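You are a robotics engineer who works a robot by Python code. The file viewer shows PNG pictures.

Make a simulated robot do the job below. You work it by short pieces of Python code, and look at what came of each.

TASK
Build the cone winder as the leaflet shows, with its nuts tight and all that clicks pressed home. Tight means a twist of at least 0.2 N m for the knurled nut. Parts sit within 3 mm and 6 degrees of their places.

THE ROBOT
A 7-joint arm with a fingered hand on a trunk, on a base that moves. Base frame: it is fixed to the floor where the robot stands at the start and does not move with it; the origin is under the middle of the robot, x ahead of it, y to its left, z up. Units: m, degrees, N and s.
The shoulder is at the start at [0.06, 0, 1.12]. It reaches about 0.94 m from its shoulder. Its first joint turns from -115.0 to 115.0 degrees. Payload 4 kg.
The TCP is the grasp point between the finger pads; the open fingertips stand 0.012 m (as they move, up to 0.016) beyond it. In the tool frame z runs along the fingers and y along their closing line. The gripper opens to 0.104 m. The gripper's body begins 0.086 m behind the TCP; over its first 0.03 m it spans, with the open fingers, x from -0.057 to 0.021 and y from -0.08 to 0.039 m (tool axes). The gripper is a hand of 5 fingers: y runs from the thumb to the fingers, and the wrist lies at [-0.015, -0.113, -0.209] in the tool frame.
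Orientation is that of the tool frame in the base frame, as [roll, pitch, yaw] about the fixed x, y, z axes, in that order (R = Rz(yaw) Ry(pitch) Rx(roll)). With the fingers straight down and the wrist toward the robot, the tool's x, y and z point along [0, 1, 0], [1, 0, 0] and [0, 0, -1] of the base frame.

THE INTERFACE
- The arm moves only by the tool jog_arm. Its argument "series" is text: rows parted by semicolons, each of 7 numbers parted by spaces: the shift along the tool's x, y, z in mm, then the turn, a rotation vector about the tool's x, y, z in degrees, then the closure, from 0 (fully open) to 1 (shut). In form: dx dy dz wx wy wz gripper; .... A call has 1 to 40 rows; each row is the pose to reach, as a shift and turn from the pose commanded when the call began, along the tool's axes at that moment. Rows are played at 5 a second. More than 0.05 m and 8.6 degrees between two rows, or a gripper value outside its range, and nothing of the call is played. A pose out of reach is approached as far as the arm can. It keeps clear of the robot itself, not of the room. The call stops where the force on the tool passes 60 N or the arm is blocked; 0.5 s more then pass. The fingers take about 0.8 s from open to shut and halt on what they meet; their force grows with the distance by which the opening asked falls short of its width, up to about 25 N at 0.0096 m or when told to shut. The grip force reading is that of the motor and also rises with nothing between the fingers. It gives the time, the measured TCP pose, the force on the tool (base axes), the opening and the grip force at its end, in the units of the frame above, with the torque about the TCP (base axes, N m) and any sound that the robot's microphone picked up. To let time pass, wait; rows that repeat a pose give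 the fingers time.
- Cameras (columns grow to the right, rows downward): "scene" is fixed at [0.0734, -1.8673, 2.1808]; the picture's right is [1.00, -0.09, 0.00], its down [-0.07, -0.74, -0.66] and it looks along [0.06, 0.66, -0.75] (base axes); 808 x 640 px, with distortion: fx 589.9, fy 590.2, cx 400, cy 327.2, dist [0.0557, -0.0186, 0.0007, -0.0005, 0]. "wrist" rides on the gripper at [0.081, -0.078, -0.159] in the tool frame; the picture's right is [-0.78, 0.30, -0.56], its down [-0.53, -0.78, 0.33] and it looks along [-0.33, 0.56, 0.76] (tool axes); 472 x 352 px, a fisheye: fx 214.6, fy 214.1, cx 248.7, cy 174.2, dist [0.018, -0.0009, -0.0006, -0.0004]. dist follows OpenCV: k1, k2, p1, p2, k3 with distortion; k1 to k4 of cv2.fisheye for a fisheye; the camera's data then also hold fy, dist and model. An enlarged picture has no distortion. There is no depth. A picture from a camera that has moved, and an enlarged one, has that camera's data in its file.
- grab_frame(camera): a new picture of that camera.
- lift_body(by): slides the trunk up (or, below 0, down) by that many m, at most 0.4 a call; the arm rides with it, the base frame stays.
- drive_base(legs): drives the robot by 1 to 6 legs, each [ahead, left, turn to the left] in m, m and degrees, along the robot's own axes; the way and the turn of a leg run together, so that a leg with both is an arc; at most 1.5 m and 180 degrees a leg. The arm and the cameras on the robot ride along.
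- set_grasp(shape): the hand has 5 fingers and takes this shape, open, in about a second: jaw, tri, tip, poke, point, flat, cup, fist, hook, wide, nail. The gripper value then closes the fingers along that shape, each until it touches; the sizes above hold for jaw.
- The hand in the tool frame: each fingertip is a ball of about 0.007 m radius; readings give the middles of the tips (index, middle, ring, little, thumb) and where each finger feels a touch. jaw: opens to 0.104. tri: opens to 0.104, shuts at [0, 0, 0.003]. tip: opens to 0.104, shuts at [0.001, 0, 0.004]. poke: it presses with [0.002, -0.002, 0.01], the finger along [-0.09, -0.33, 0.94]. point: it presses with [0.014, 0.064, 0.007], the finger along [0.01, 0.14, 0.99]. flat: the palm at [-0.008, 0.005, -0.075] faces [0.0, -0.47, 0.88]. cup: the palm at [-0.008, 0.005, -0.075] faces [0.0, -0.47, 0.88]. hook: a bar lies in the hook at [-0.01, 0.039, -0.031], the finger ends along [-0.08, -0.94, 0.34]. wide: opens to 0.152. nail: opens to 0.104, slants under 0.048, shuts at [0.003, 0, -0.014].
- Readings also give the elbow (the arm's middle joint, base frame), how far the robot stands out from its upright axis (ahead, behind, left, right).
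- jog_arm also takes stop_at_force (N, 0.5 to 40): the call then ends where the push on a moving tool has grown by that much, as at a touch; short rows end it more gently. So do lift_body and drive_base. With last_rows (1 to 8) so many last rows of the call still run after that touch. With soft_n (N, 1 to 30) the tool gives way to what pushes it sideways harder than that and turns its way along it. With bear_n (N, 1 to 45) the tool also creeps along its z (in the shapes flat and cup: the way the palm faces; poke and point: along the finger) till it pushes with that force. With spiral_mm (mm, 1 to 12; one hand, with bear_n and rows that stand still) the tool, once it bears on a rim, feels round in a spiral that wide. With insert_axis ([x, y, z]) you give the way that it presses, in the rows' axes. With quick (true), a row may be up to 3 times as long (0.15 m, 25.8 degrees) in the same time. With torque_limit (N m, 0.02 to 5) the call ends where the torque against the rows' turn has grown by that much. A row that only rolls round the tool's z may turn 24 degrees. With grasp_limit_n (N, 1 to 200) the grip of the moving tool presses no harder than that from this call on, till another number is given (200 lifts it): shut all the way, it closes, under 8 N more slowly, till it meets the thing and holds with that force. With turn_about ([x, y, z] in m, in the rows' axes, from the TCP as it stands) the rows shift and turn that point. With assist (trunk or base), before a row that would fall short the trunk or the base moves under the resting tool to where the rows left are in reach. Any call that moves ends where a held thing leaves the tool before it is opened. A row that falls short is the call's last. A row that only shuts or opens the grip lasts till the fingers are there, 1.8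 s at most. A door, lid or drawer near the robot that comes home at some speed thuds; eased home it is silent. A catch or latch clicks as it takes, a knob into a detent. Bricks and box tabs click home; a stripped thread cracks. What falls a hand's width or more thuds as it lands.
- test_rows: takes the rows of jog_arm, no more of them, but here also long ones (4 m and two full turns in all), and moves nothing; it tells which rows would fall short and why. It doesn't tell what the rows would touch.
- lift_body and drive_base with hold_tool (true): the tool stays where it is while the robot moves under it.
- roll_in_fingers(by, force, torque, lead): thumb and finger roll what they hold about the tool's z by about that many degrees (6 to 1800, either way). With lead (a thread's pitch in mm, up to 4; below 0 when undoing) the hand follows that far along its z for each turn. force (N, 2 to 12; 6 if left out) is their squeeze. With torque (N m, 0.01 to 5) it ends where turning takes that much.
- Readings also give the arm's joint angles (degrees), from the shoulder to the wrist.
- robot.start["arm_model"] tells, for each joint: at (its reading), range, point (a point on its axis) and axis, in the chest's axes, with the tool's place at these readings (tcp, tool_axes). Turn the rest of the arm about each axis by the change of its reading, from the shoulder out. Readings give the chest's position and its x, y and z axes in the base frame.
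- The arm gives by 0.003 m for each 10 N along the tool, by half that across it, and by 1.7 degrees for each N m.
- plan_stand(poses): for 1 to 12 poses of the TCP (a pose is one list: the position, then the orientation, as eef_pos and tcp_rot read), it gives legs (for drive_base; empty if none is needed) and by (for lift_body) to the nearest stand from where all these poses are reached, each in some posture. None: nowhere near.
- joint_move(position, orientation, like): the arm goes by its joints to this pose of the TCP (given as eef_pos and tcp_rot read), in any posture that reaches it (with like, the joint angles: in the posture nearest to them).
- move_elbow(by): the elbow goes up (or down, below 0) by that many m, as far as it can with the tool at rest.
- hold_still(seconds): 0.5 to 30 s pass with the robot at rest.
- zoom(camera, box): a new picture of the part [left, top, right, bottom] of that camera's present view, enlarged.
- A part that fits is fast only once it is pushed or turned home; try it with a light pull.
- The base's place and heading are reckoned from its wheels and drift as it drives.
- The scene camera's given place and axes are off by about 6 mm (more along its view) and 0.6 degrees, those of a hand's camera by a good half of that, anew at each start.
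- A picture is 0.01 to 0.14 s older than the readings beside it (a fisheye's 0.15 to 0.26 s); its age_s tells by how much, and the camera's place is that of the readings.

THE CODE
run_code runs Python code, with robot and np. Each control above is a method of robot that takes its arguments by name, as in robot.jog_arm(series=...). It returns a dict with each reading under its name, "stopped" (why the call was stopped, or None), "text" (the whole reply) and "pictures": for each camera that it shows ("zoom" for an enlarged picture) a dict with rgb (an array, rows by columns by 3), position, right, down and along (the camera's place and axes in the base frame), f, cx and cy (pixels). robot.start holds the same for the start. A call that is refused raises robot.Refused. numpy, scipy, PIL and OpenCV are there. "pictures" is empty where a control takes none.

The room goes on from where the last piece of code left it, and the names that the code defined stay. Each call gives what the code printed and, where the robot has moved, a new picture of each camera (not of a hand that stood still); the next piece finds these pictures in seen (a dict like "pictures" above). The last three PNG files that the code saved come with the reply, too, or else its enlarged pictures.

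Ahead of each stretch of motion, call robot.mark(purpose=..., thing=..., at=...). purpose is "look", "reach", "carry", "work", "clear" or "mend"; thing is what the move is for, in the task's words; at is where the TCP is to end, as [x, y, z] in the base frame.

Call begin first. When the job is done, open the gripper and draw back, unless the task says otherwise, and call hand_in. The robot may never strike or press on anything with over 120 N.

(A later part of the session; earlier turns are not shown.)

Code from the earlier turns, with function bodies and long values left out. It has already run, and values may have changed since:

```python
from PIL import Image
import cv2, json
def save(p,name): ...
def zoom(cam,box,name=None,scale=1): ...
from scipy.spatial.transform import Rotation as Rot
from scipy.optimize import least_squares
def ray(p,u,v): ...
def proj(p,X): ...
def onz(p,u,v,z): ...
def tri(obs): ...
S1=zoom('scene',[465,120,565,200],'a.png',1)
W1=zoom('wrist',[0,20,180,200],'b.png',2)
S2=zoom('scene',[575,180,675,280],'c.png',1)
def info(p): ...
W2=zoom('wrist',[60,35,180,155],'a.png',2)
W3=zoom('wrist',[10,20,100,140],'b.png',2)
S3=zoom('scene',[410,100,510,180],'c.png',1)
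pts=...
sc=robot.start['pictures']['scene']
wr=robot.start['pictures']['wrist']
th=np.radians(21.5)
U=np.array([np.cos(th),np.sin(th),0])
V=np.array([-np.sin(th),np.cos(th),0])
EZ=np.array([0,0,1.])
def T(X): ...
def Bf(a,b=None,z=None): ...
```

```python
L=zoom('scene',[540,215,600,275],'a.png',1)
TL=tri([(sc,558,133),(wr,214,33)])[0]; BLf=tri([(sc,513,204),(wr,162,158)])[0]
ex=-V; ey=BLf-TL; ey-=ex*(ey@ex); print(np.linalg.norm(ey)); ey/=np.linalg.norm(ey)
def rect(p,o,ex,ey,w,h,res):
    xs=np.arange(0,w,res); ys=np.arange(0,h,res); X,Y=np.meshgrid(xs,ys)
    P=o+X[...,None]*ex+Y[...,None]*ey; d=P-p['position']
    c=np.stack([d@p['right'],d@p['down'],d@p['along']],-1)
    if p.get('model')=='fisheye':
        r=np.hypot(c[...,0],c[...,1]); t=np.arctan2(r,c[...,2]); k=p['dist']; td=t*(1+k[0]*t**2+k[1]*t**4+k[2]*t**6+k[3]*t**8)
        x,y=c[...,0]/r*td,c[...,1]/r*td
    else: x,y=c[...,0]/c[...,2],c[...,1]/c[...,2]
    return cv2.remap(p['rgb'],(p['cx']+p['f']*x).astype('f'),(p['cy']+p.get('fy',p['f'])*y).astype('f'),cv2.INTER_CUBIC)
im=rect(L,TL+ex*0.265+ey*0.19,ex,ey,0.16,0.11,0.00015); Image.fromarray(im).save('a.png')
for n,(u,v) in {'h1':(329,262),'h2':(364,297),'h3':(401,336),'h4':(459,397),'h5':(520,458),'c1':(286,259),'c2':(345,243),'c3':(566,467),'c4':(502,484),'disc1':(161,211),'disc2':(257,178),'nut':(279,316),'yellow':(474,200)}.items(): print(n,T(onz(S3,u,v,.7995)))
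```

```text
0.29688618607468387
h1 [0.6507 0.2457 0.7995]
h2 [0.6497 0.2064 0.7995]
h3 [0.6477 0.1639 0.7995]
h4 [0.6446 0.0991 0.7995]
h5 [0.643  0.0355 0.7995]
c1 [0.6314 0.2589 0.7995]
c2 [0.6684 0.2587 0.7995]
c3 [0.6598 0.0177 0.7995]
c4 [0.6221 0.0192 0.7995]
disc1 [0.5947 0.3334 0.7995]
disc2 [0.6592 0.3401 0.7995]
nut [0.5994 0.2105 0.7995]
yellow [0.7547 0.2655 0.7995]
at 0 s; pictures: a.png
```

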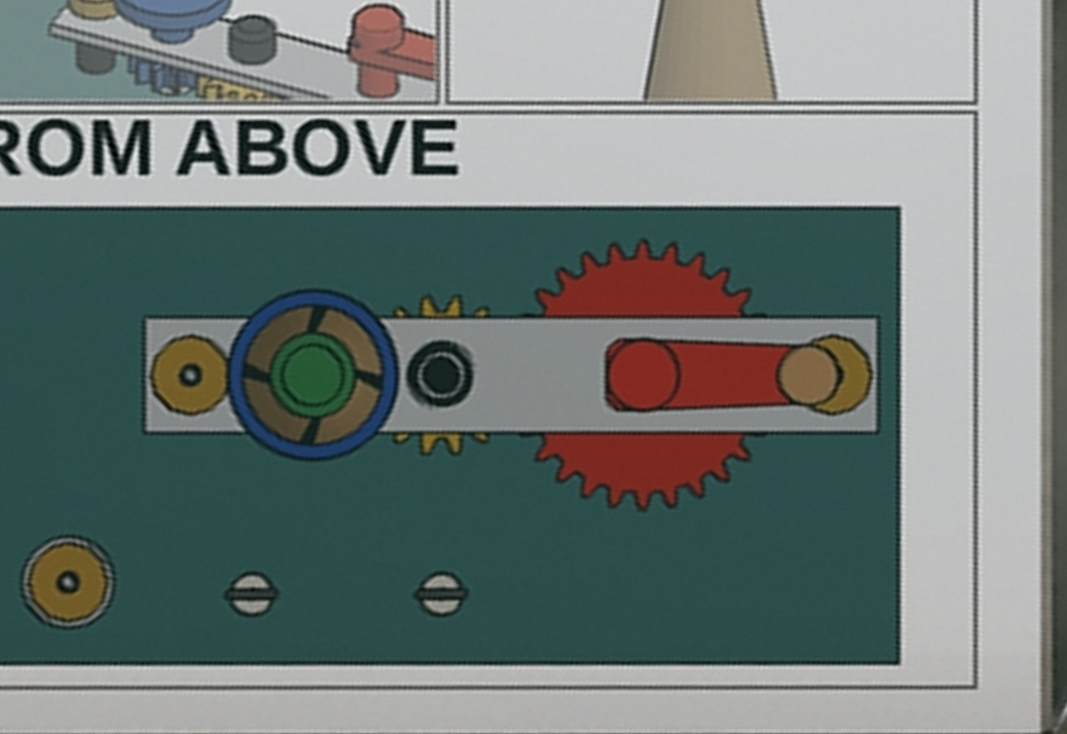

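```python
AM=robot.start['arm_model']; AP=np.array(AM['point']); AA=np.array(AM['axis']); AA/=np.linalg.norm(AA,axis=1)[:,None]; Q0=np.array(AM['at']); RNG=np.array(AM['range'])
R0=np.array(AM['tool_axes']).T; P0=np.array(AM['tcp'])
def fk(q):
    R=np.eye(3); t=np.zeros(3); js=[]
    for i in range(7):
        js.append(R@AP[i]+t)
        Ri=Rot.from_rotvec(AA[i]*np.radians(q[i]-Q0[i])).as_matrix(); ti=AP[i]-Ri@AP[i]
        t=R@ti+t; R=R@Ri
    return R@P0+t,R@R0,js
def Rt(psi):
    y=np.cos(np.radians(psi))*U+np.sin(np.radians(psi))*V; z=-EZ; return np.column_stack([np.cross(y,z),y,z])
WR=np.array([-0.015,-0.113,-0.209])
LA=np.array([0.767,-0.286,1.045]); LB=np.array([0.767,-0.708,1.045])
def segd(p,q,a,b):
    s=np.linspace(0,1,40)[:,None]; P=p+(q-p)*s; d=b-a; t=np.clip((P-a)@d/(d@d),0,1)[:,None]
    return np.linalg.norm(P-(a+t*d),axis=1).min()
def simple(sh,tcp,psi):
    w=T(Bf(tcp)+Rt(psi)@WR); d=w-sh; D=np.linalg.norm(d)
    if D>0.699: return D,np.nan,None
    n=EZ-d*(d[2]/D**2); n/=np.linalg.norm(n); e=(w+sh)/2+n*np.sqrt(.35**2-D*D/4)
    return D,segd(e,w,LA,LB)-0.04,e
tg={'studR':(0.948,-0.604,0.825),'red':(0.948,-0.542,0.83),'yel':(0.948,-0.476,0.825),'eyeR':(0.876,-0.476,0.82),'eyeL':(0.876,-0.414,0.82),'ten':(0.88,-0.354,0.81)}
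for b0 in (-0.1,-0.2,-0.3,-0.4):
  for zs in (1.2,1.28,1.35):
    for psi in (-60,-75,-90):
        sh=np.array([0.304,b0,zs]); print(b0,zs,psi,' '.join('%s %.3f/%.3f'%(k,*simple(sh,np.array(v),psi)[:2]) for k,v in tg.items()))
```

```text
-0.1 1.2 -60 studR 0.727/nan red 0.693/0.002 yel 0.663/0.017 eyeR 0.603/-0.019 eyeL 0.576/-0.017 ten 0.562/-0.003
-0.1 1.2 -75 studR 0.740/nan red 0.707/nan yel 0.679/0.020 eyeR 0.618/-0.003 eyeL 0.593/0.001 ten 0.582/0.022
-0.1 1.2 -90 studR 0.759/nan red 0.728/nan yel 0.702/nan eyeR 0.639/0.012 eyeL 0.616/0.017 ten 0.606/0.041
-0.1 1.28 -60 studR 0.749/nan red 0.715/nan yel 0.687/0.015 eyeR 0.630/-0.018 eyeL 0.605/-0.015 ten 0.593/-0.002
-0.1 1.28 -75 studR 0.761/nan red 0.729/nan yel 0.703/nan eyeR 0.644/-0.001 eyeL 0.621/0.003 ten 0.611/0.023
-0.1 1.28 -90 studR 0.780/nan red 0.750/nan yel 0.725/nan eyeR 0.665/0.013 eyeL 0.643/0.019 ten 0.635/0.042
-0.1 1.35 -60 studR 0.775/nan red 0.742/nan yel 0.715/nan eyeR 0.661/-0.018 eyeL 0.637/-0.015 ten 0.627/-0.002
-0.1 1.35 -75 studR 0.787/nan red 0.755/nan yel 0.730/nan eyeR 0.675/-0.003 eyeL 0.652/0.002 ten 0.644/0.022
-0.1 1.35 -90 studR 0.805/nan red 0.775/nan yel 0.751/nan eyeR 0.695/0.004 eyeL 0.674/0.017 ten 0.666/0.041
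-0.2 1.2 -60 studR 0.675/0.011 red 0.648/0.026 yel 0.626/0.029 eyeR 0.562/-0.016 eyeL 0.545/-0.015 ten 0.542/-0.005
-0.2 1.2 -75 studR 0.691/0.010 red 0.665/0.032 yel 0.646/0.037 eyeR 0.581/0.002 eyeL 0.566/0.004 ten 0.564/0.018
-0.2 1.2 -90 studR 0.713/nan red 0.688/0.025 yel 0.671/0.038 eyeR 0.605/0.019 eyeL 0.591/0.021 ten 0.591/0.036
-0.2 1.28 -60 studR 0.699/nan red 0.672/0.027 yel 0.652/0.031 eyeR 0.592/-0.014 eyeL 0.575/-0.013 ten 0.573/-0.004
-0.2 1.28 -75 studR 0.714/nan red 0.689/0.029 yel 0.671/0.038 eyeR 0.609/0.005 eyeL 0.595/0.006 ten 0.595/0.020
-0.2 1.28 -90 studR 0.735/nan red 0.711/nan yel 0.695/0.030 eyeR 0.632/0.022 eyeL 0.619/0.024 ten 0.620/0.039
-0.2 1.35 -60 studR 0.727/nan red 0.700/nan yel 0.681/0.027 eyeR 0.625/-0.014 eyeL 0.609/-0.012 ten 0.608/-0.003
-0.2 1.35 -75 studR 0.741/nan red 0.716/nan yel 0.700/nan eyeR 0.641/0.004 eyeL 0.628/0.007 ten 0.629/0.020
-0.2 1.35 -90 studR 0.762/nan red 0.738/nan yel 0.723/nan eyeR 0.663/0.020 eyeL 0.651/0.024 ten 0.653/0.038
-0.3 1.2 -60 studR 0.635/0.026 red 0.616/0.034 yel 0.604/0.034 eyeR 0.538/-0.014 eyeL 0.531/-0.014 ten 0.539/-0.008
-0.3 1.2 -75 studR 0.654/0.034 red 0.636/0.044 yel 0.627/0.044 eyeR 0.560/0.004 eyeL 0.555/0.005 ten 0.565/0.014
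-0.3 1.2 -90 studR 0.678/0.033 red 0.662/0.047 yel 0.654/0.048 eyeR 0.586/0.022 eyeL 0.583/0.023 ten 0.592/0.031
-0.3 1.28 -60 studR 0.660/0.028 red 0.641/0.037 yel 0.631/0.037 eyeR 0.568/-0.012 eyeL 0.562/-0.012 ten 0.571/-0.006
-0.3 1.28 -75 studR 0.678/0.034 red 0.661/0.046 yel 0.653/0.047 eyeR 0.589/0.007 eyeL 0.585/0.008 ten 0.595/0.016
-0.3 1.28 -90 studR 0.702/nan red 0.686/0.045 yel 0.678/0.048 eyeR 0.614/0.025 eyeL 0.611/0.026 ten 0.622/0.033
-0.3 1.35 -60 studR 0.690/0.022 red 0.671/0.035 yel 0.661/0.036 eyeR 0.602/-0.012 eyeL 0.597/-0.011 ten 0.606/-0.006
-0.3 1.35 -75 studR 0.707/nan red 0.690/0.038 yel 0.682/0.041 eyeR 0.622/0.007 eyeL 0.618/0.008 ten 0.629/0.016
-0.3 1.35 -90 studR 0.729/nan red 0.713/nan yel 0.707/nan eyeR 0.646/0.025 eyeL 0.643/0.026 ten 0.654/0.032
-0.4 1.2 -60 studR 0.609/0.033 red 0.599/0.037 yel 0.598/0.035 eyeR 0.531/-0.014 eyeL 0.536/-0.014 ten 0.555/-0.012
-0.4 1.2 -75 studR 0.631/0.043 red 0.623/0.048 yel 0.623/0.045 eyeR 0.556/0.005 eyeL 0.563/0.004 ten 0.582/0.008
-0.4 1.2 -90 studR 0.657/0.047 red 0.650/0.053 yel 0.652/0.049 eyeR 0.584/0.022 eyeL 0.591/0.021 ten 0.611/0.022
-0.4 1.28 -60 studR 0.635/0.036 red 0.625/0.041 yel 0.625/0.038 eyeR 0.562/-0.012 eyeL 0.567/-0.012 ten 0.586/-0.010
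-0.4 1.28 -75 studR 0.656/0.045 red 0.648/0.051 yel 0.649/0.048 eyeR 0.586/0.007 eyeL 0.592/0.007 ten 0.612/0.010
-0.4 1.28 -90 studR 0.681/0.045 red 0.674/0.054 yel 0.676/0.049 eyeR 0.612/0.026 eyeL 0.619/0.024 ten 0.639/0.024
-0.4 1.35 -60 studR 0.665/0.034 red 0.655/0.040 yel 0.656/0.037 eyeR 0.596/-0.011 eyeL 0.601/-0.012 ten 0.620/-0.010
-0.4 1.35 -75 studR 0.686/0.039 red 0.677/0.048 yel 0.679/0.043 eyeR 0.619/0.008 eyeL 0.625/0.007 ten 0.645/0.010
-0.4 1.35 -90 studR 0.710/nan red 0.702/nan yel 0.705/nan eyeR 0.644/0.026 eyeL 0.650/0.024 ten 0.670/0.021
at 0 s; pictures: none, as the robot has not moved
```

```python
LOG=[]
def show(r,full=False):
    global last
    last=r
    R=Rot.from_euler('xyz',r['tcp_rot'],degrees=True).as_matrix(); y=T(R[:,1])
    print('t %.1f'%r['clock'],'T',T(r['eef_pos']),'psi %.1f'%np.degrees(np.arctan2(y[1],y[0])),'zax',np.round(T(R[:,2])[:2],3),'F',np.round(T(r['contact_force']),1),'M',np.round(T(r['torque']),2),'op',r['opening'],'gf',r['gripper_force'],'stop',r['stopped'])
    if full: print(r['text'])
tgt=Bf(0.25,-0.31,0); t_=np.radians(21.6)
M=np.array([[np.sin(t_)/t_,-(1-np.cos(t_))/t_],[(1-np.cos(t_))/t_,np.sin(t_)/t_]])
leg=np.linalg.solve(M,tgt[:2]-np.array([0.0005,0.0019])); print(tgt,leg)
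robot.mark(purpose='reach',thing='tray and base plate of the cone winder',at=Bf(0.777,-0.456,1.18).tolist())
r=robot.lift_body(by=0.09); show(r)
r=robot.drive_base(legs=[[float(leg[0]),float(leg[1]),21.6]]); show(r,True)
```

```text
[ 0.3462 -0.1968  0.    ] [ 0.3042 -0.2615]
t 1.6 T [ 0.4368 -0.3288  1.1806] psi -21.5 zax [-0.  0.] F [-0.5 -0.4 -1.1] M [ 0.01  0.01 -0.02] op 0.1035 gf 0.0 stop None
t 4.4 T [ 0.7728 -0.4623  1.18  ] psi -0.2 zax [-0.  0.] F [ 1.1 -0.8  0.3] M [ 0.01 -0.01  0.01] op 0.1035 gf 0.0 stop None
clock: 4.4
eef_pos: [0.8885, -0.1469, 1.18]
tcp_rot: [-180.0, 0.0, 111.3]
contact_force: [1.3, -0.4, 0.3]
torque: [0.01, -0.01, 0.01]
opening: 0.1035
gripper_force: 0.0
shape: jaw
fingertips: [[0.005, 0.0583, 0.0035], [-0.0116, 0.0592, 0.0039], [-0.0286, 0.0585, -0.0003], [-0.043, 0.057, -0.0187], [0.0007, -0.0599, 0.0017]]
joint angles: [16.7, 12.7, -9.1, 104.6, 32.2, 32.6, -47.6]
elbow: [0.4736, -0.1757, 1.5493]
trunk travel left (down, up): [-0.789, 0.201]
robot x, y, heading: [0.3417, -0.2045, 21.3]
stands out: [0.603, 0.276, 0.276, 0.276]
chest position: [0.3446, -0.2026, 1.208]
chest axes: [[0.9311, 0.3648, -0.0013], [-0.3648, 0.9311, -0.0001], [0.0011, 0.0006, 1.0]]
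at 4 s; pictures: scene, wrist
```

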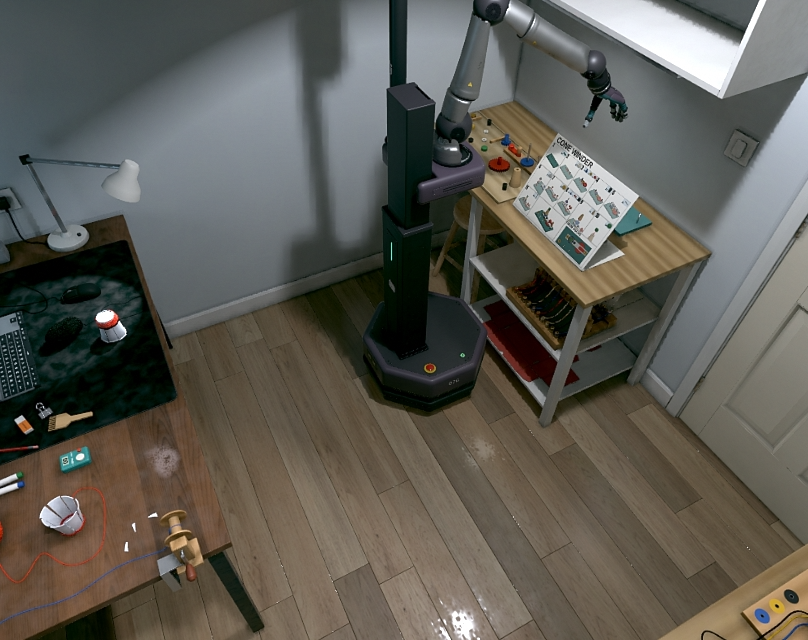

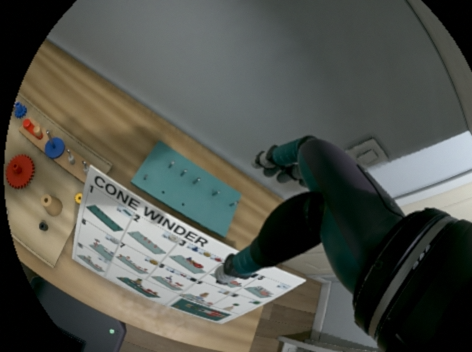

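```python
PA=zoom('wrist',[128,135,248,245],'a.png',2); info(PA)
S4=zoom('scene',[455,100,555,180],'b.png',1.3)
PB=zoom('wrist',[10,95,130,235],'c.png',2)
```

```text
{'position': [0.7857, -0.1007, 1.3402], 'right': [0.5605, -0.6138, 0.556], 'down': [-0.5295, -0.7818, -0.3292], 'along': [0.6367, -0.1099, -0.7631], 'f': 726.9, 'cx': 474.0, 'cy': 171.3, 'age_s': 0.195} (472, 472, 3)
at 4 s; pictures: a.png, b.png, c.png
```

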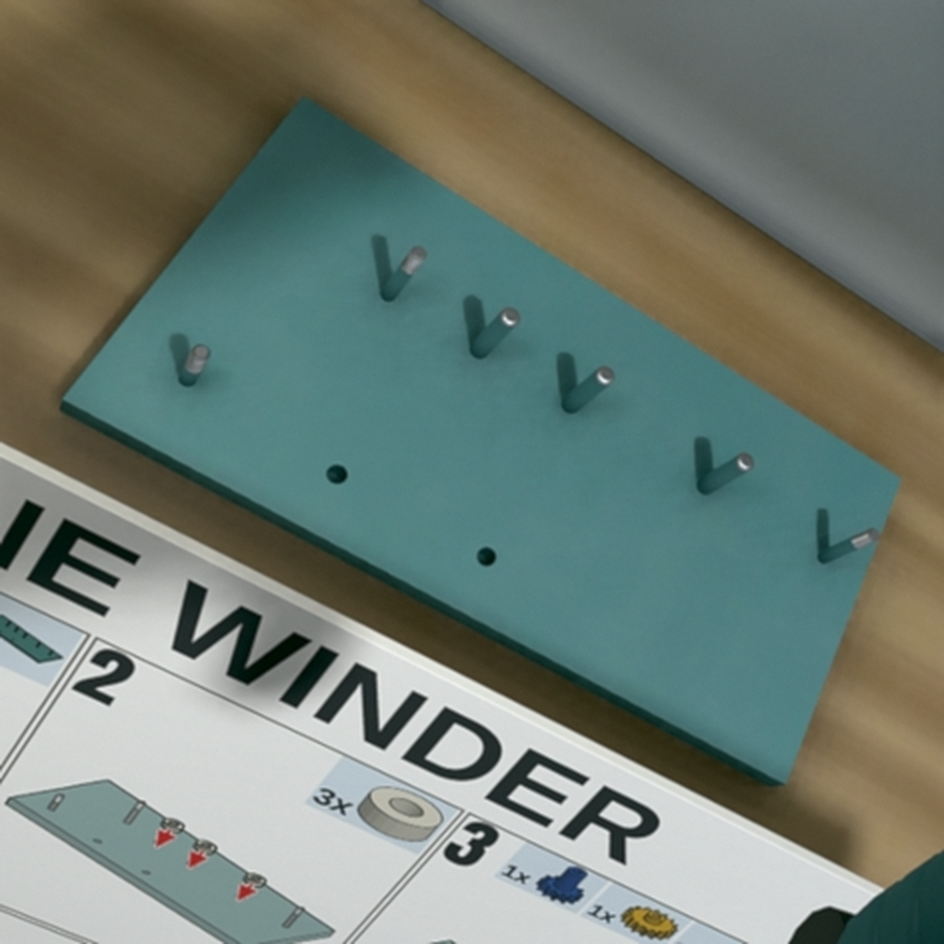

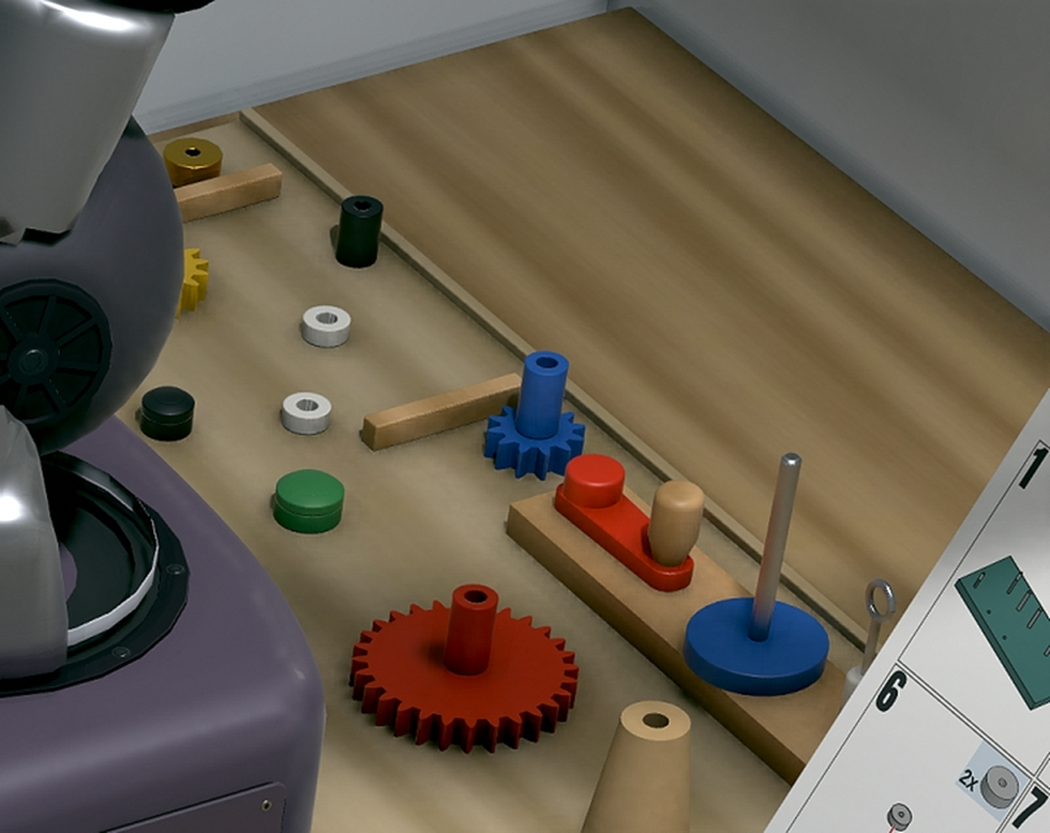

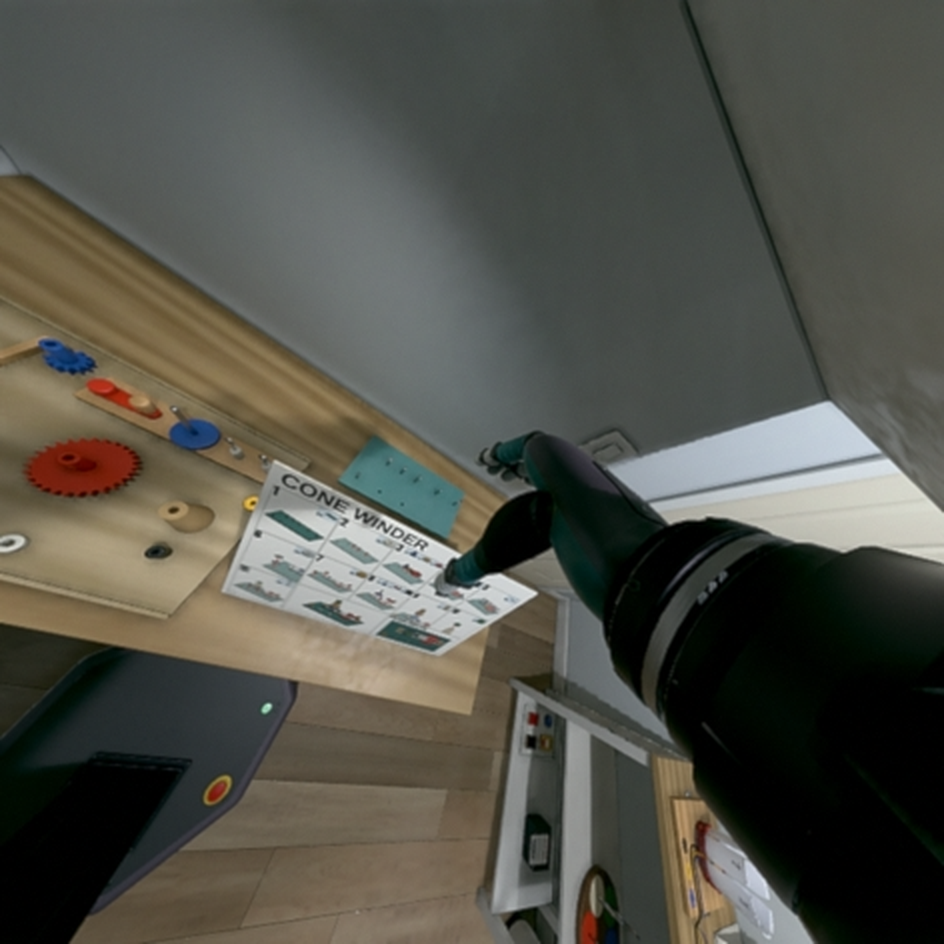

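```python
PApts={'cBL':(306,97),'cFL':(62,402),'cFR':(783,781),'cBR':(901,483),'sL_b':(389,293),'blue_b':(480,349),'yel_b':(570,404),'red_b':(706,485),'sR_b':(825,555),'ten_b':(187,378),'h1':(337,474),'h2':(486,556),
'sL_t':(419,254),'blue_t':(511,316),'yel_t':(605,374),'red_t':(745,461),'sR_t':(872,536),'ten_t':(201,352)}
print(T(tri([(PA,901/2,483/2),(S2,577,274)])[0]),tri([(PA,901/2,483/2),(S2,577,274)])[1])
print(T(tri([(PA,783/2,781/2),(S2,372,347)])[0]),tri([(PA,783/2,781/2),(S2,372,347)])[1])
print(T(tri([(PA,872/2,536/2),(S2,502,216)])[0]),tri([(PA,872/2,536/2),(S2,502,216)])[1])
for k,(u,v) in PApts.items(): print(k,T(onz(PA,u/2,v/2,0.80 if not k.endswith('_t') else 0.84)))
PB=zoom('wrist',[20,125,110,240],'a.png',2); info(PB)
PC=zoom('wrist',[68,160,128,220],'b.png',2)
for k,(u,v,z) in {'nut3':(193,152,.805),'sleeve2':(361,203,.818),'sp3':(326,318,.802),'sp2':(306,405,.802),'black':(167,398,.808),'green':(309,486,.808),'blue':(546,361,.835),'crankhub':(595,467,.825),'knob':(679,492,.845)}.items(): print(k,T(onz(S4,u/1.3,v/1.3,z)))
```

```text
[ 1.0067 -0.6243  0.7925] [2.1, 2.1]
[ 0.8594 -0.6217  0.7915] [3.2, 3.2]
[ 0.9534 -0.6012  0.8364] [1.6, 1.6]
cBL [ 1.0075 -0.3264  0.8   ]
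cFL [ 0.8586 -0.3255  0.8   ]
cFR [ 0.8596 -0.62    0.8   ]
cBR [ 1.0047 -0.6222  0.8   ]
sL_b [ 0.9541 -0.3922  0.8   ]
blue_b [ 0.9536 -0.432   0.8   ]
yel_b [ 0.9533 -0.4732  0.8   ]
red_b [ 0.9536 -0.539   0.8   ]
sR_b [ 0.9542 -0.6006  0.8   ]
ten_b [ 0.8863 -0.3522  0.8   ]
h1 [ 0.882  -0.4119  0.8   ]
h2 [ 0.8819 -0.473   0.8   ]
sL_t [ 0.9543 -0.3925  0.84  ]
blue_t [ 0.9524 -0.4317  0.84  ]
yel_t [ 0.9523 -0.4726  0.84  ]
red_t [ 0.952  -0.5377  0.84  ]
sR_t [ 0.9532 -0.6006  0.84  ]
ten_t [ 0.882  -0.3531  0.84  ]
{'position': [0.7857, -0.1007, 1.3402], 'right': [0.5605, -0.6138, 0.556], 'down': [-0.5295, -0.7818, -0.3292], 'along': [0.6367, -0.1099, -0.7631], 'f': 432.5, 'cx': 795.1, 'cy': 204.6, 'age_s': 0.195} (472, 472, 3)
nut3 [0.8133 0.3242 0.805 ]
sleeve2 [0.8413 0.2359 0.818 ]
sp3 [0.7947 0.1868 0.802 ]
sp2 [0.7508 0.1328 0.802 ]
black [0.6967 0.155  0.808 ]
green [0.7133 0.0723 0.808 ]
blue [0.8229 0.0717 0.835 ]
crankhub [0.8066 0.0096 0.825 ]
knob [ 0.8049 -0.0466  0.845 ]
at 4 s; pictures: a.png, b.png
```

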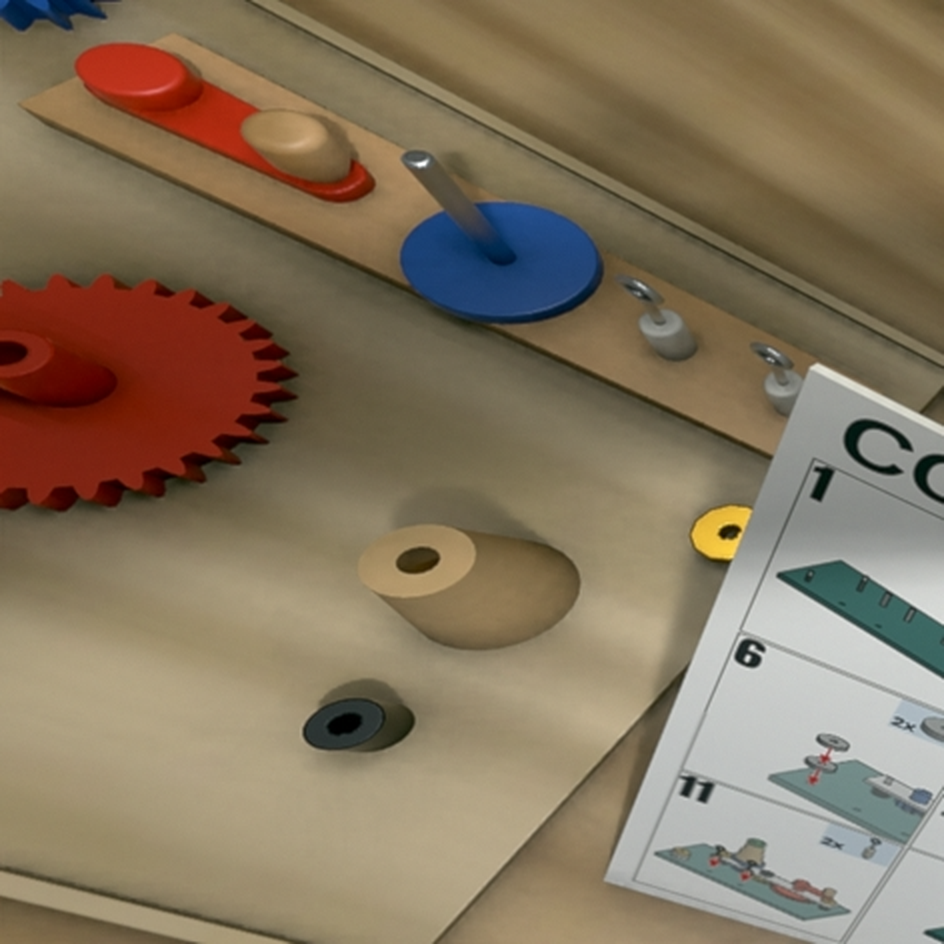

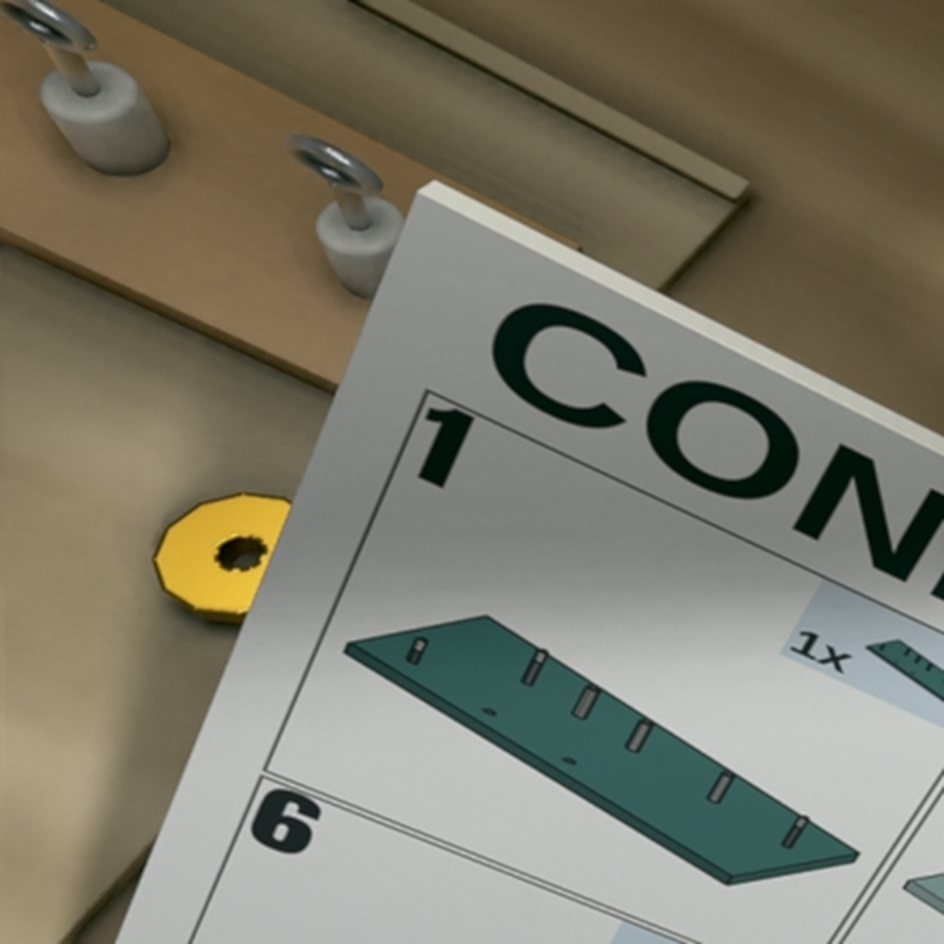

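```python
from scipy.interpolate import BSpline
def Rof(r): return Rot.from_euler('xyz',r['tcp_rot'],degrees=True).as_matrix()
def psi_of(r):
    y=T(Rof(r)[:,1]); return np.degrees(np.arctan2(y[1],y[0]))
def cur(): return np.r_[T(last['eef_pos']),psi_of(last)]
GRIP=0.0
def path(wps,step=0.042,dpsi=8.0,blend=0.06,start=None,ease=True):
    P=[cur() if start is None else np.array(start,float)]+[np.array(w,float) for w in wps]
    dense=[P[0]]
    for i in range(1,len(P)-1):
        a,b,c=P[i-1],P[i],P[i+1]
        la=np.linalg.norm((b-a)[:3]); lc=np.linalg.norm((c-b)[:3])
        p=b+(a-b)*min(.5,blend/max(la,1e-6)); q=b+(c-b)*min(.5,blend/max(lc,1e-6))
        for t in np.linspace(0,1,15): dense.append((1-t)**2*p+2*t*(1-t)*b+t*t*q)
    dense.append(P[-1]); D=np.array(dense); d=np.diff(D,axis=0)
    c=np.maximum(np.linalg.norm(d[:,:3],axis=1)/step,np.abs(d[:,3])/dpsi)+1e-9; s=np.r_[0,np.cumsum(c)]; S=s[-1]
    n=1
    while True:
        w=np.ones(n)
        if ease and n>=3: w[0]=0.55; w[-1]=0.4
        if ease and n>=5: w[0]=0.45; w[1]=.85; w[-2]=0.7; w[-1]=0.3
        if w.sum()>=S: break
        n+=1
    ss=np.cumsum(w)/w.sum()*S
    return np.array([[np.interp(x,s,D[:,k]) for k in range(4)] for x in ss])
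def series(poses,g):
    p0=np.array(last['eef_pos']); Rr=Rof(last); g=np.broadcast_to(g,len(poses)); out=[]
    for q,gg in zip(poses,g):
        d=Rr.T@(Bf(q[:3])-p0)*1000; w=Rot.from_matrix(Rr.T@Rt(q[3])).as_rotvec(degrees=True)
        out.append(' '.join('%.2f'%x for x in np.r_[d,w])+' %.4f'%gg)
    return '; '.join(out)
def shoulder(): return T(np.array(last['chest position'])+0.0588*np.array(last['chest axes'][0]))
# hand spheres in tool frame
HS=[((0,0,-0.005),0.02),((-0.03,0.03,-0.03),0.028),((-0.017,0.02,-0.07),0.045),((0,-0.04,-0.06),0.025),((-0.017,-0.03,-0.11),0.045),((-0.015,-0.071,-0.153),0.045),((-0.015,-0.113,-0.209),0.042),((0.081,-0.078,-0.159),0.028)]
LO=np.array([0.617,-0.286,0.788]); LU=LA-LO; LW=LB-LA
def dleaf(p):
    d=p-LO; s=np.clip(d@LU/(LU@LU),0,1); t=np.clip(d@LW/(LW@LW),0,1); return np.linalg.norm(d-s*LU-t*LW)
def clear(q,sh=None):
    sh=shoulder() if sh is None else sh
    R=Rt(q[3]); S=[(T(Bf(q[:3])+R@np.array(c)),r) for c,r in HS]
    D,_,e=simple(sh,q[:3],q[3]); w=S[6][0]
    if e is not None: S+=[(w+(e-w)*t,0.04) for t in np.linspace(0,1,15)]+[(e,0.05)]
    leaf=min(dleaf(c)-r for c,r in S); back=min(1.08-c[0]-r for c,r in S); left=min(0.385-c[1]-r for c,r in S)
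    cup=min(np.hypot(max(0.765-c[0],0),max(1.395-c[2],0))-r for c,r in S)
    return np.array([leaf,back,left,cup,0.699-D])
def check(poses):
    C=np.array([clear(q) for q in poses]); print('rows',len(poses),'min leaf/back/left/cup/reach',np.round(C.min(0),3),C.argmin(0)); return C.min()
def go(wps,g=None,chk=0.008,step=0.042,blend=0.06,dpsi=8.0,gfrom=0.0,gto=0.6,quiet=False,**kw):
    global GRIP
    P=path(wps,step=step,blend=blend,dpsi=dpsi); g=GRIP if g is None else g
    if chk is not None:
        C=np.array([clear(q) for q in P])
        if C.min()<chk: check(P); raise Exception('clearance')
    t=np.clip((np.arange(1,len(P)+1)/len(P)-gfrom)/(gto-gfrom),0,1); gs=GRIP+(g-GRIP)*t
    r=robot.jog_arm(series=series(P,gs),**kw); GRIP=g; show(r)
    if not quiet: print('  q',r['joint angles'],'elbow',T(r['elbow']),'ideal',simple(shoulder(),cur()[:3],cur()[3])[2],'sh',shoulder())
    return r
print(shoulder())
W=[(0.72,-0.2,1.15,-25),(0.62,-0.09,0.98,-55),(0.603,-0.082,0.87,-60)]
P=path(W); check(P); print(P)
print(robot.test_rows(series=series(P,0.7))['text'])
```

```text
[ 0.3052 -0.3149  1.2079]
rows 16 min leaf/back/left/cup/reach [0.104 0.246 0.331 0.048 0.281] [ 4  0 15  0  0]
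[[  0.7692  -0.444    1.1779  -1.9281]
 [  0.7622  -0.4095   1.174   -5.1924]
 [  0.754   -0.3689   1.1693  -9.0327]
 [  0.7458  -0.3283   1.1647 -12.8731]
 [  0.7377  -0.2876   1.16   -16.7134]
 [  0.7293  -0.2471   1.1549 -20.6014]
 [  0.7173  -0.2097   1.1417 -25.258 ]
 [  0.701   -0.1802   1.1175 -30.6427]
 [  0.6827  -0.159    1.0866 -36.1849]
 [  0.6643  -0.1387   1.0552 -41.7238]
 [  0.6458  -0.1184   1.0238 -47.2587]
 [  0.6292  -0.1009   0.9899 -52.2323]
 [  0.6169  -0.0896   0.9518 -55.9066]
 [  0.6094  -0.085    0.9111 -58.1318]
 [  0.6049  -0.0829   0.8823 -59.4395]
 [  0.603   -0.082    0.87   -60.    ]]
every row is in reach
fingertips at the last pose, as now bent (base frame): [[0.638, 0.112, 0.869], [0.628, 0.098, 0.868], [0.617, 0.084, 0.872], [0.606, 0.074, 0.891], [0.542, 0.18, 0.87]]
at 4 s; pictures: scene, wrist
```

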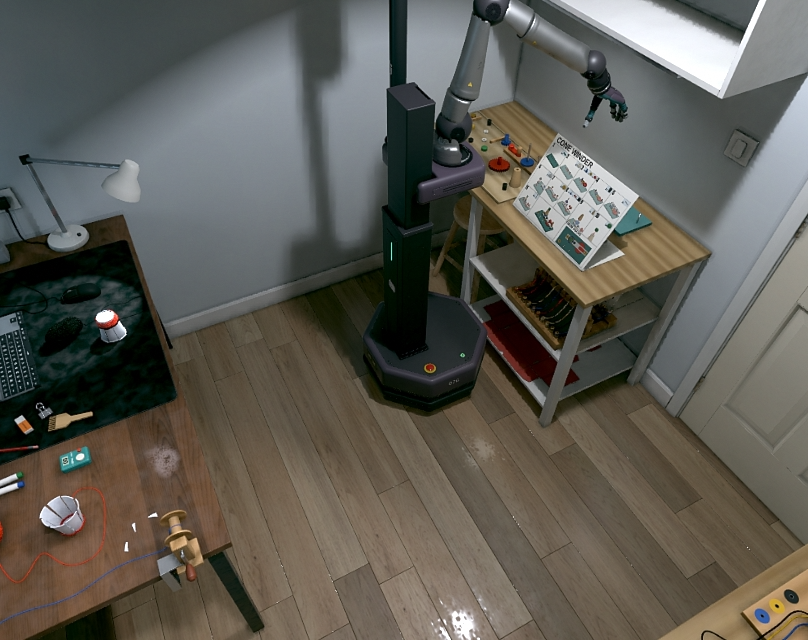

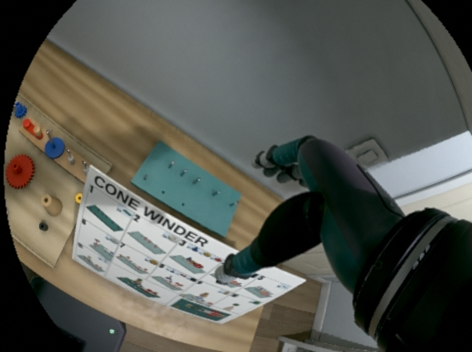

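```python
def look(X,half=39,name=None,scale=2):
    w=robot.grab_frame(camera='wrist')['pictures']['wrist'] if look.w is None or look.t!=(tuple(last['eef_pos']),tuple(last['tcp_rot'])) else look.w
    look.w=w; look.t=(tuple(last['eef_pos']),tuple(last['tcp_rot']))
    u,v=proj(w,Bf(X)); u=float(np.clip(u,half,472-half)); v=float(np.clip(v,half,352-half))
    z=zoom('wrist',[int(u-half),int(v-half),int(u+half),int(v+half)],name,scale)
    z['tcp']=np.array(last['eef_pos']); z['R']=Rof(last); return z
look.w=None; look.t=None
V0=[look((0.93,-0.39,0.82)),look((0.93,-0.47,0.82)),look((0.95,-0.57,0.82))]
for p in (PA,PB,PC): p['tcp']=np.array(last['eef_pos']); p['R']=Rof(last)
robot.mark(purpose='reach',thing='white spacer',at=Bf(0.603,-0.082,0.80).tolist())
r=robot.set_grasp(shape='nail'); show(r); print(r['fingertips'])
r=go(W,g=0.70); print(r['fingertips'])
```

```text
t 5.3 T [ 0.7726 -0.4623  1.1803] psi -0.2 zax [-0.  0.] F [-0.4  0.6 -0.6] M [-0.04 -0.    0.01] op 0.1032 gf 0.0 stop None
[[0.0005, 0.0581, 0.003], [-0.0086, -0.0024, -0.0461], [-0.0257, -0.0074, -0.0511], [-0.0369, -0.009, -0.057], [0.0007, -0.0599, 0.0017]]
t 9.8 T [ 0.5992 -0.0826  0.8712] psi -59.9 zax [-0.003 -0.002] F [-0.1 -0.2  0.8] M [0.04 0.01 0.  ] op 0.0309 gf 0.0 stop None
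  q [-61.0, 54.4, -6.8, 107.7, -41.0, 43.9, 152.5] elbow [ 0.4409 -0.0651  1.4113] ideal [ 0.468  -0.0805  1.4133] sh [ 0.3056 -0.3127  1.2078]
[[0.0017, 0.0227, -0.0143], [-0.0097, -0.004, -0.0467], [-0.0246, -0.0076, -0.0552], [-0.0362, -0.0077, -0.0621], [0.0021, -0.0232, -0.0149]]
at 10 s; pictures: scene, wrist, 032_zoom.png, 033_zoom.png, 034_zoom.png
```

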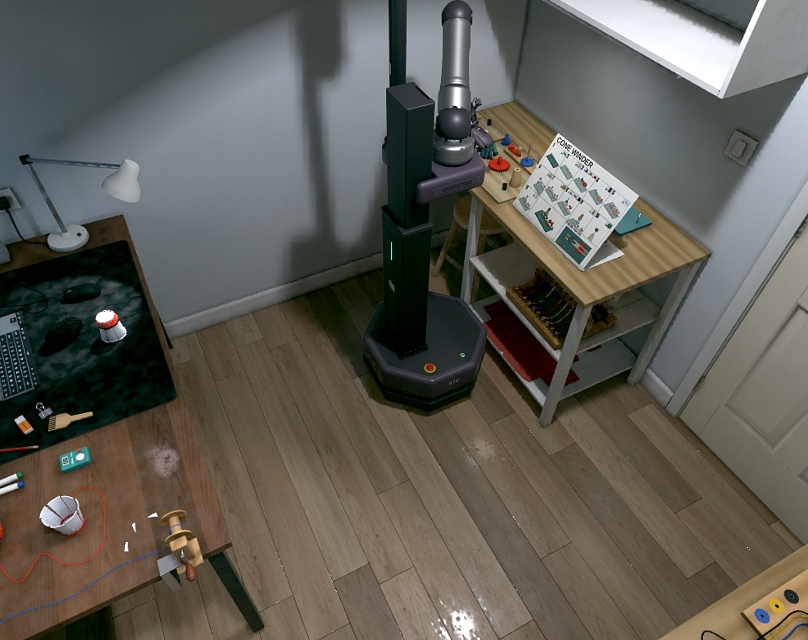

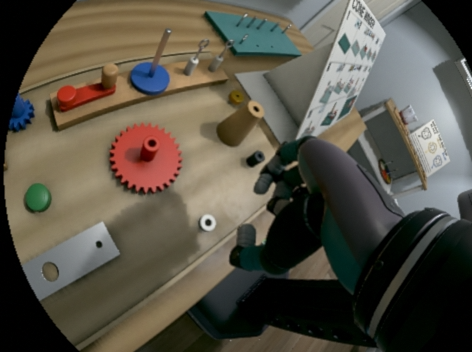

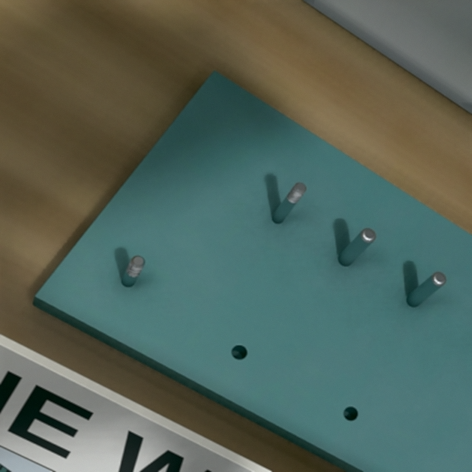

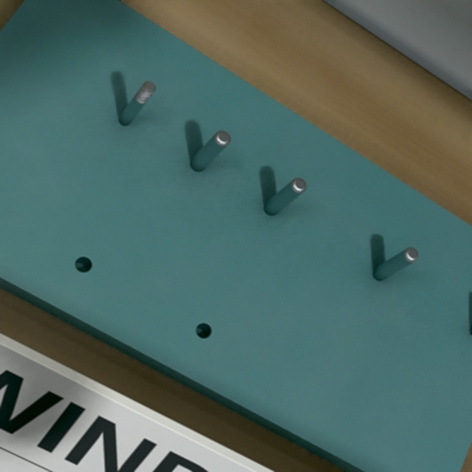

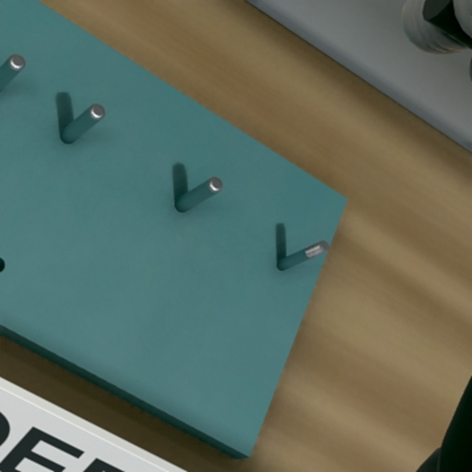

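```python
def sheet(ims,name,cols=2,scale=1):
    ims=[Image.fromarray(p['rgb'] if isinstance(p,dict) else p) for p in ims]
    w,h=int(ims[0].width*scale),int(ims[0].height*scale); rows=(len(ims)+cols-1)//cols
    o=Image.new('RGB',(w*cols,h*rows))
    for i,m in enumerate(ims): o.paste(m.resize((w,h),Image.LANCZOS),((i%cols)*w,(i//cols)*h))
    o.save(name)
V1=[look((0.603,-0.082,0.80)),look((0.706,-0.057,0.83)),look((0.67,-0.195,0.84)),look((0.644,0.05,0.80)),look((0.95,-0.46,0.82)),look((0.81,-0.15,0.87))]
sheet(V1[:4],'a.png'); sheet(V1[4:],'b.png',scale=1.5)
```

```text
at 10 s; pictures: a.png, b.png
```

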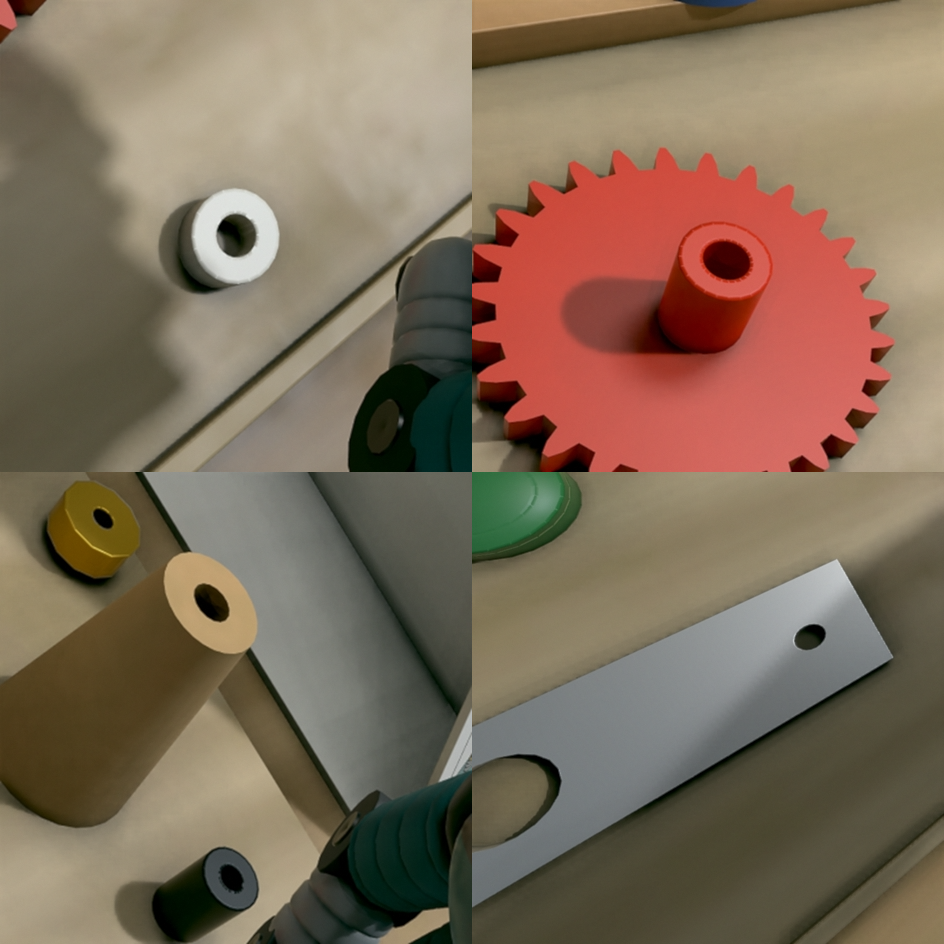

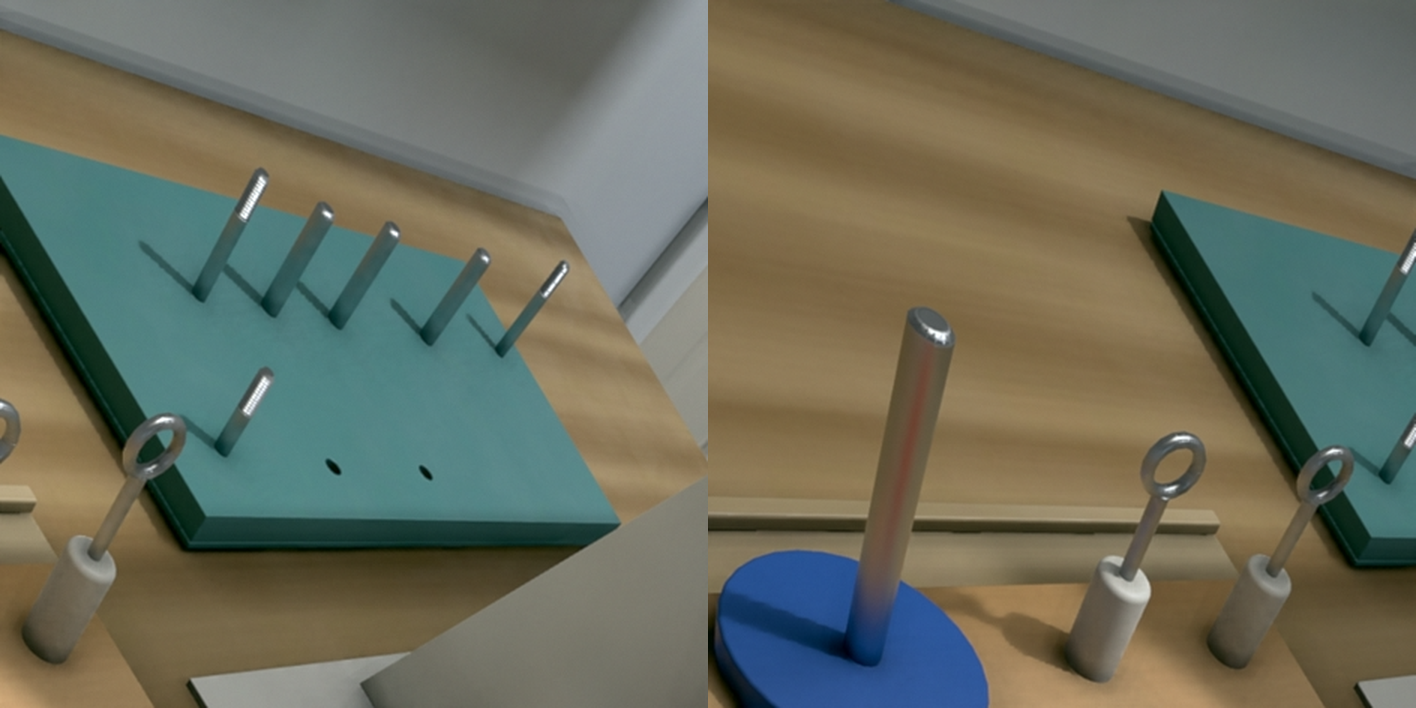

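```python
OBS=[]
def add(p,s=1,off=(0,0),**k):
    for n,(u,v) in k.items(): OBS.append((p,n,(u-off[0]+0.5)/s-0.5,(v-off[1]+0.5)/s-0.5))
CAL=np.zeros(6)
def fix(p,c=None):
    c=CAL if c is None else c
    R=p['R']; dR=R@Rot.from_rotvec(c[3:]).as_matrix()@R.T
    q=dict(p); q['position']=p['position']+R@c[:3]
    for k in ('right','down','along'): q[k]=dR@p[k]
    return q
PT={}
def bundle(verbose=True,poseerr=True):
    global CAL
    names=sorted({n for _,n,_,_ in OBS}); names=[n for n in names if len({tuple(p['tcp']) for p,m,_,_ in OBS if m==n})>=2]
    X0=[tri([(fix(p),u,v) for p,m,u,v in OBS if m==n])[0] for n in names]
    ob=[(p,names.index(n),u,v) for p,n,u,v in OBS if n in names]
    views=sorted({tuple(p['tcp']) for p,_,_,_ in ob}); nv=len(views); N=len(names)
    pre=[]
    for p,i,u,v in ob:
        o,d=ray(p,u,v); pre.append((o,p['R'],p['R'].T@d,i,views.index(tuple(p['tcp']))))
    O=np.array([x[0] for x in pre]);RR=np.array([x[1] for x in pre]);Dt=np.array([x[2] for x in pre]);I=np.array([x[3] for x in pre]);J=np.array([x[4] for x in pre])
    def res(x,raw=False):
        c=x[:6]; X=x[6:6+3*N].reshape(-1,3); E=x[6+3*N:].reshape(-1,6)
        d=np.einsum('nij,nj->ni',RR,Rot.from_rotvec(c[3:]).apply(Dt)); d=d+np.cross(E[J,3:],d); o=O+RR@c[:3]+E[J,:3]
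        w=X[I]-o; L=np.linalg.norm(w,axis=1)[:,None]; e=w/L-d/np.linalg.norm(d,axis=1)[:,None]
        if raw: return np.linalg.norm(e*L,axis=1)
        return np.r_[(e/0.0009).ravel(),c[:3]/0.003,c[3:]/0.005,(E[:,:3]/0.0003).ravel(),(E[:,3:]/0.0010).ravel()]
    s=least_squares(res,np.r_[CAL,np.ravel(X0),np.zeros(6*nv)],loss='soft_l1',x_scale=0.001)
    CAL=s.x[:6]; cov=np.linalg.inv(s.jac.T@s.jac); sd=np.sqrt(np.diag(cov)); e=res(s.x,True)*1000
    for i,n in enumerate(names): PT[n]=T(s.x[6+3*i:9+3*i])
    print('cal mm',CAL[:3]*1000,'deg',np.degrees(CAL[3:]),'sd',np.round(sd[:3]*1000,2),np.round(np.degrees(sd[3:6]),2),'rms mm %.2f'%np.sqrt(np.mean(e**2)))
    if verbose:
        for i,n in enumerate(names):
            if verbose is True or n in verbose: print(' ',n,PT[n],np.round(sd[6+3*i:9+3*i]*1000,1),np.round(e[I==i],1))
    bundle.E={v:s.x[6+3*N+6*j:12+3*N+6*j] for j,v in enumerate(views)}
def at(p,u,v,z,s=1,off=(0,0)): return T(onz(fix(p),(u-off[0]+.5)/s-.5,(v-off[1]+.5)/s-.5,z))
add(V0[0],h1=(239,352),h2=(351,413),cBL=(215,70),cFL=(34,298),blue_t=(369,234),yel_t=(439,278))
add(V0[1],h1=(83,264),h2=(203,330),blue_t=(223,138),yel_t=(299,185),red_t=(412,255))
add(V0[2],red_t=(216,184),cBR=(347,201),cFR=(248,455))
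add(PB,2,conetop=(418,560),sleeve1=(344,724),spindle=(416,158)); add(PC,2,nut1=(241,553))
add(V1[0],sp1=(236,235)); add(V1[1],off=(472,0),redtop=(728,260)); add(V1[2],off=(0,472),conetop=(211,602),sleeve1=(232,878),nut1=(103,518)); add(V1[3],off=(472,472),bh5=(810,637))
add(V1[4],1.5,h1=(334,467),h2=(426,472),cFL=(205,516),cFR=(620,524),blue_t=(326,208),yel_t=(392,228),red_t=(484,254))
add(V1[5],1.5,off=(708,0),spindle=(931,322),cBL=(1163,191))
bundle()
for z in (0.797,0.80,0.803): print(at(V1[0],236,235,z))
```

```text
cal mm [ 2.0375 -0.7096 -0.005 ] deg [ 0.1787  0.1005 -0.1261] sd [2.67 2.03 3.  ] [0.26 0.19 0.28] rms mm 0.27
  blue_t [ 0.9539 -0.4287  0.8319] [2.1 2.6 4.5] [0.3 0.4 0.2]
  cBL [ 1.0081 -0.3213  0.7936] [1.9 2.3 4.5] [0.2 0.2]
  cFL [ 0.8587 -0.3209  0.7933] [2.  2.3 4.2] [0.6 0.4]
  cFR [ 0.8592 -0.62    0.7924] [3.  3.9 5.2] [0.4 0.5]
  conetop [ 0.6959 -0.1868  0.8566] [2.1 2.3 3.4] [0.1 0. ]
  h1 [ 0.8814 -0.4085  0.7939] [2.1 2.6 4.4] [0.2 0.1 0.3]
  h2 [ 0.8816 -0.4705  0.7937] [2.3 2.9 4.6] [0.3 0.1 0.2]
  nut1 [ 0.7496 -0.2351  0.8003] [2.1 2.2 3.8] [0.1 0. ]
  red_t [ 0.9539 -0.5371  0.8313] [2.6 3.2 4.8] [0.4 0.3 0.1]
  sleeve1 [ 0.6415 -0.1932  0.8108] [2.4 2.5 3.5] [0. 0.]
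  spindle [ 0.811  -0.1007  0.8881] [1.6 1.9 3.4] [0. 0.]
  yel_t [ 0.9539 -0.4706  0.8314] [2.3 2.8 4.6] [0.2 0.4 0.2]
[ 0.6047 -0.076   0.797 ]
[ 0.6051 -0.0747  0.8   ]
[ 0.6055 -0.0733  0.803 ]
at 10 s; pictures: none, as the robot has not moved
```

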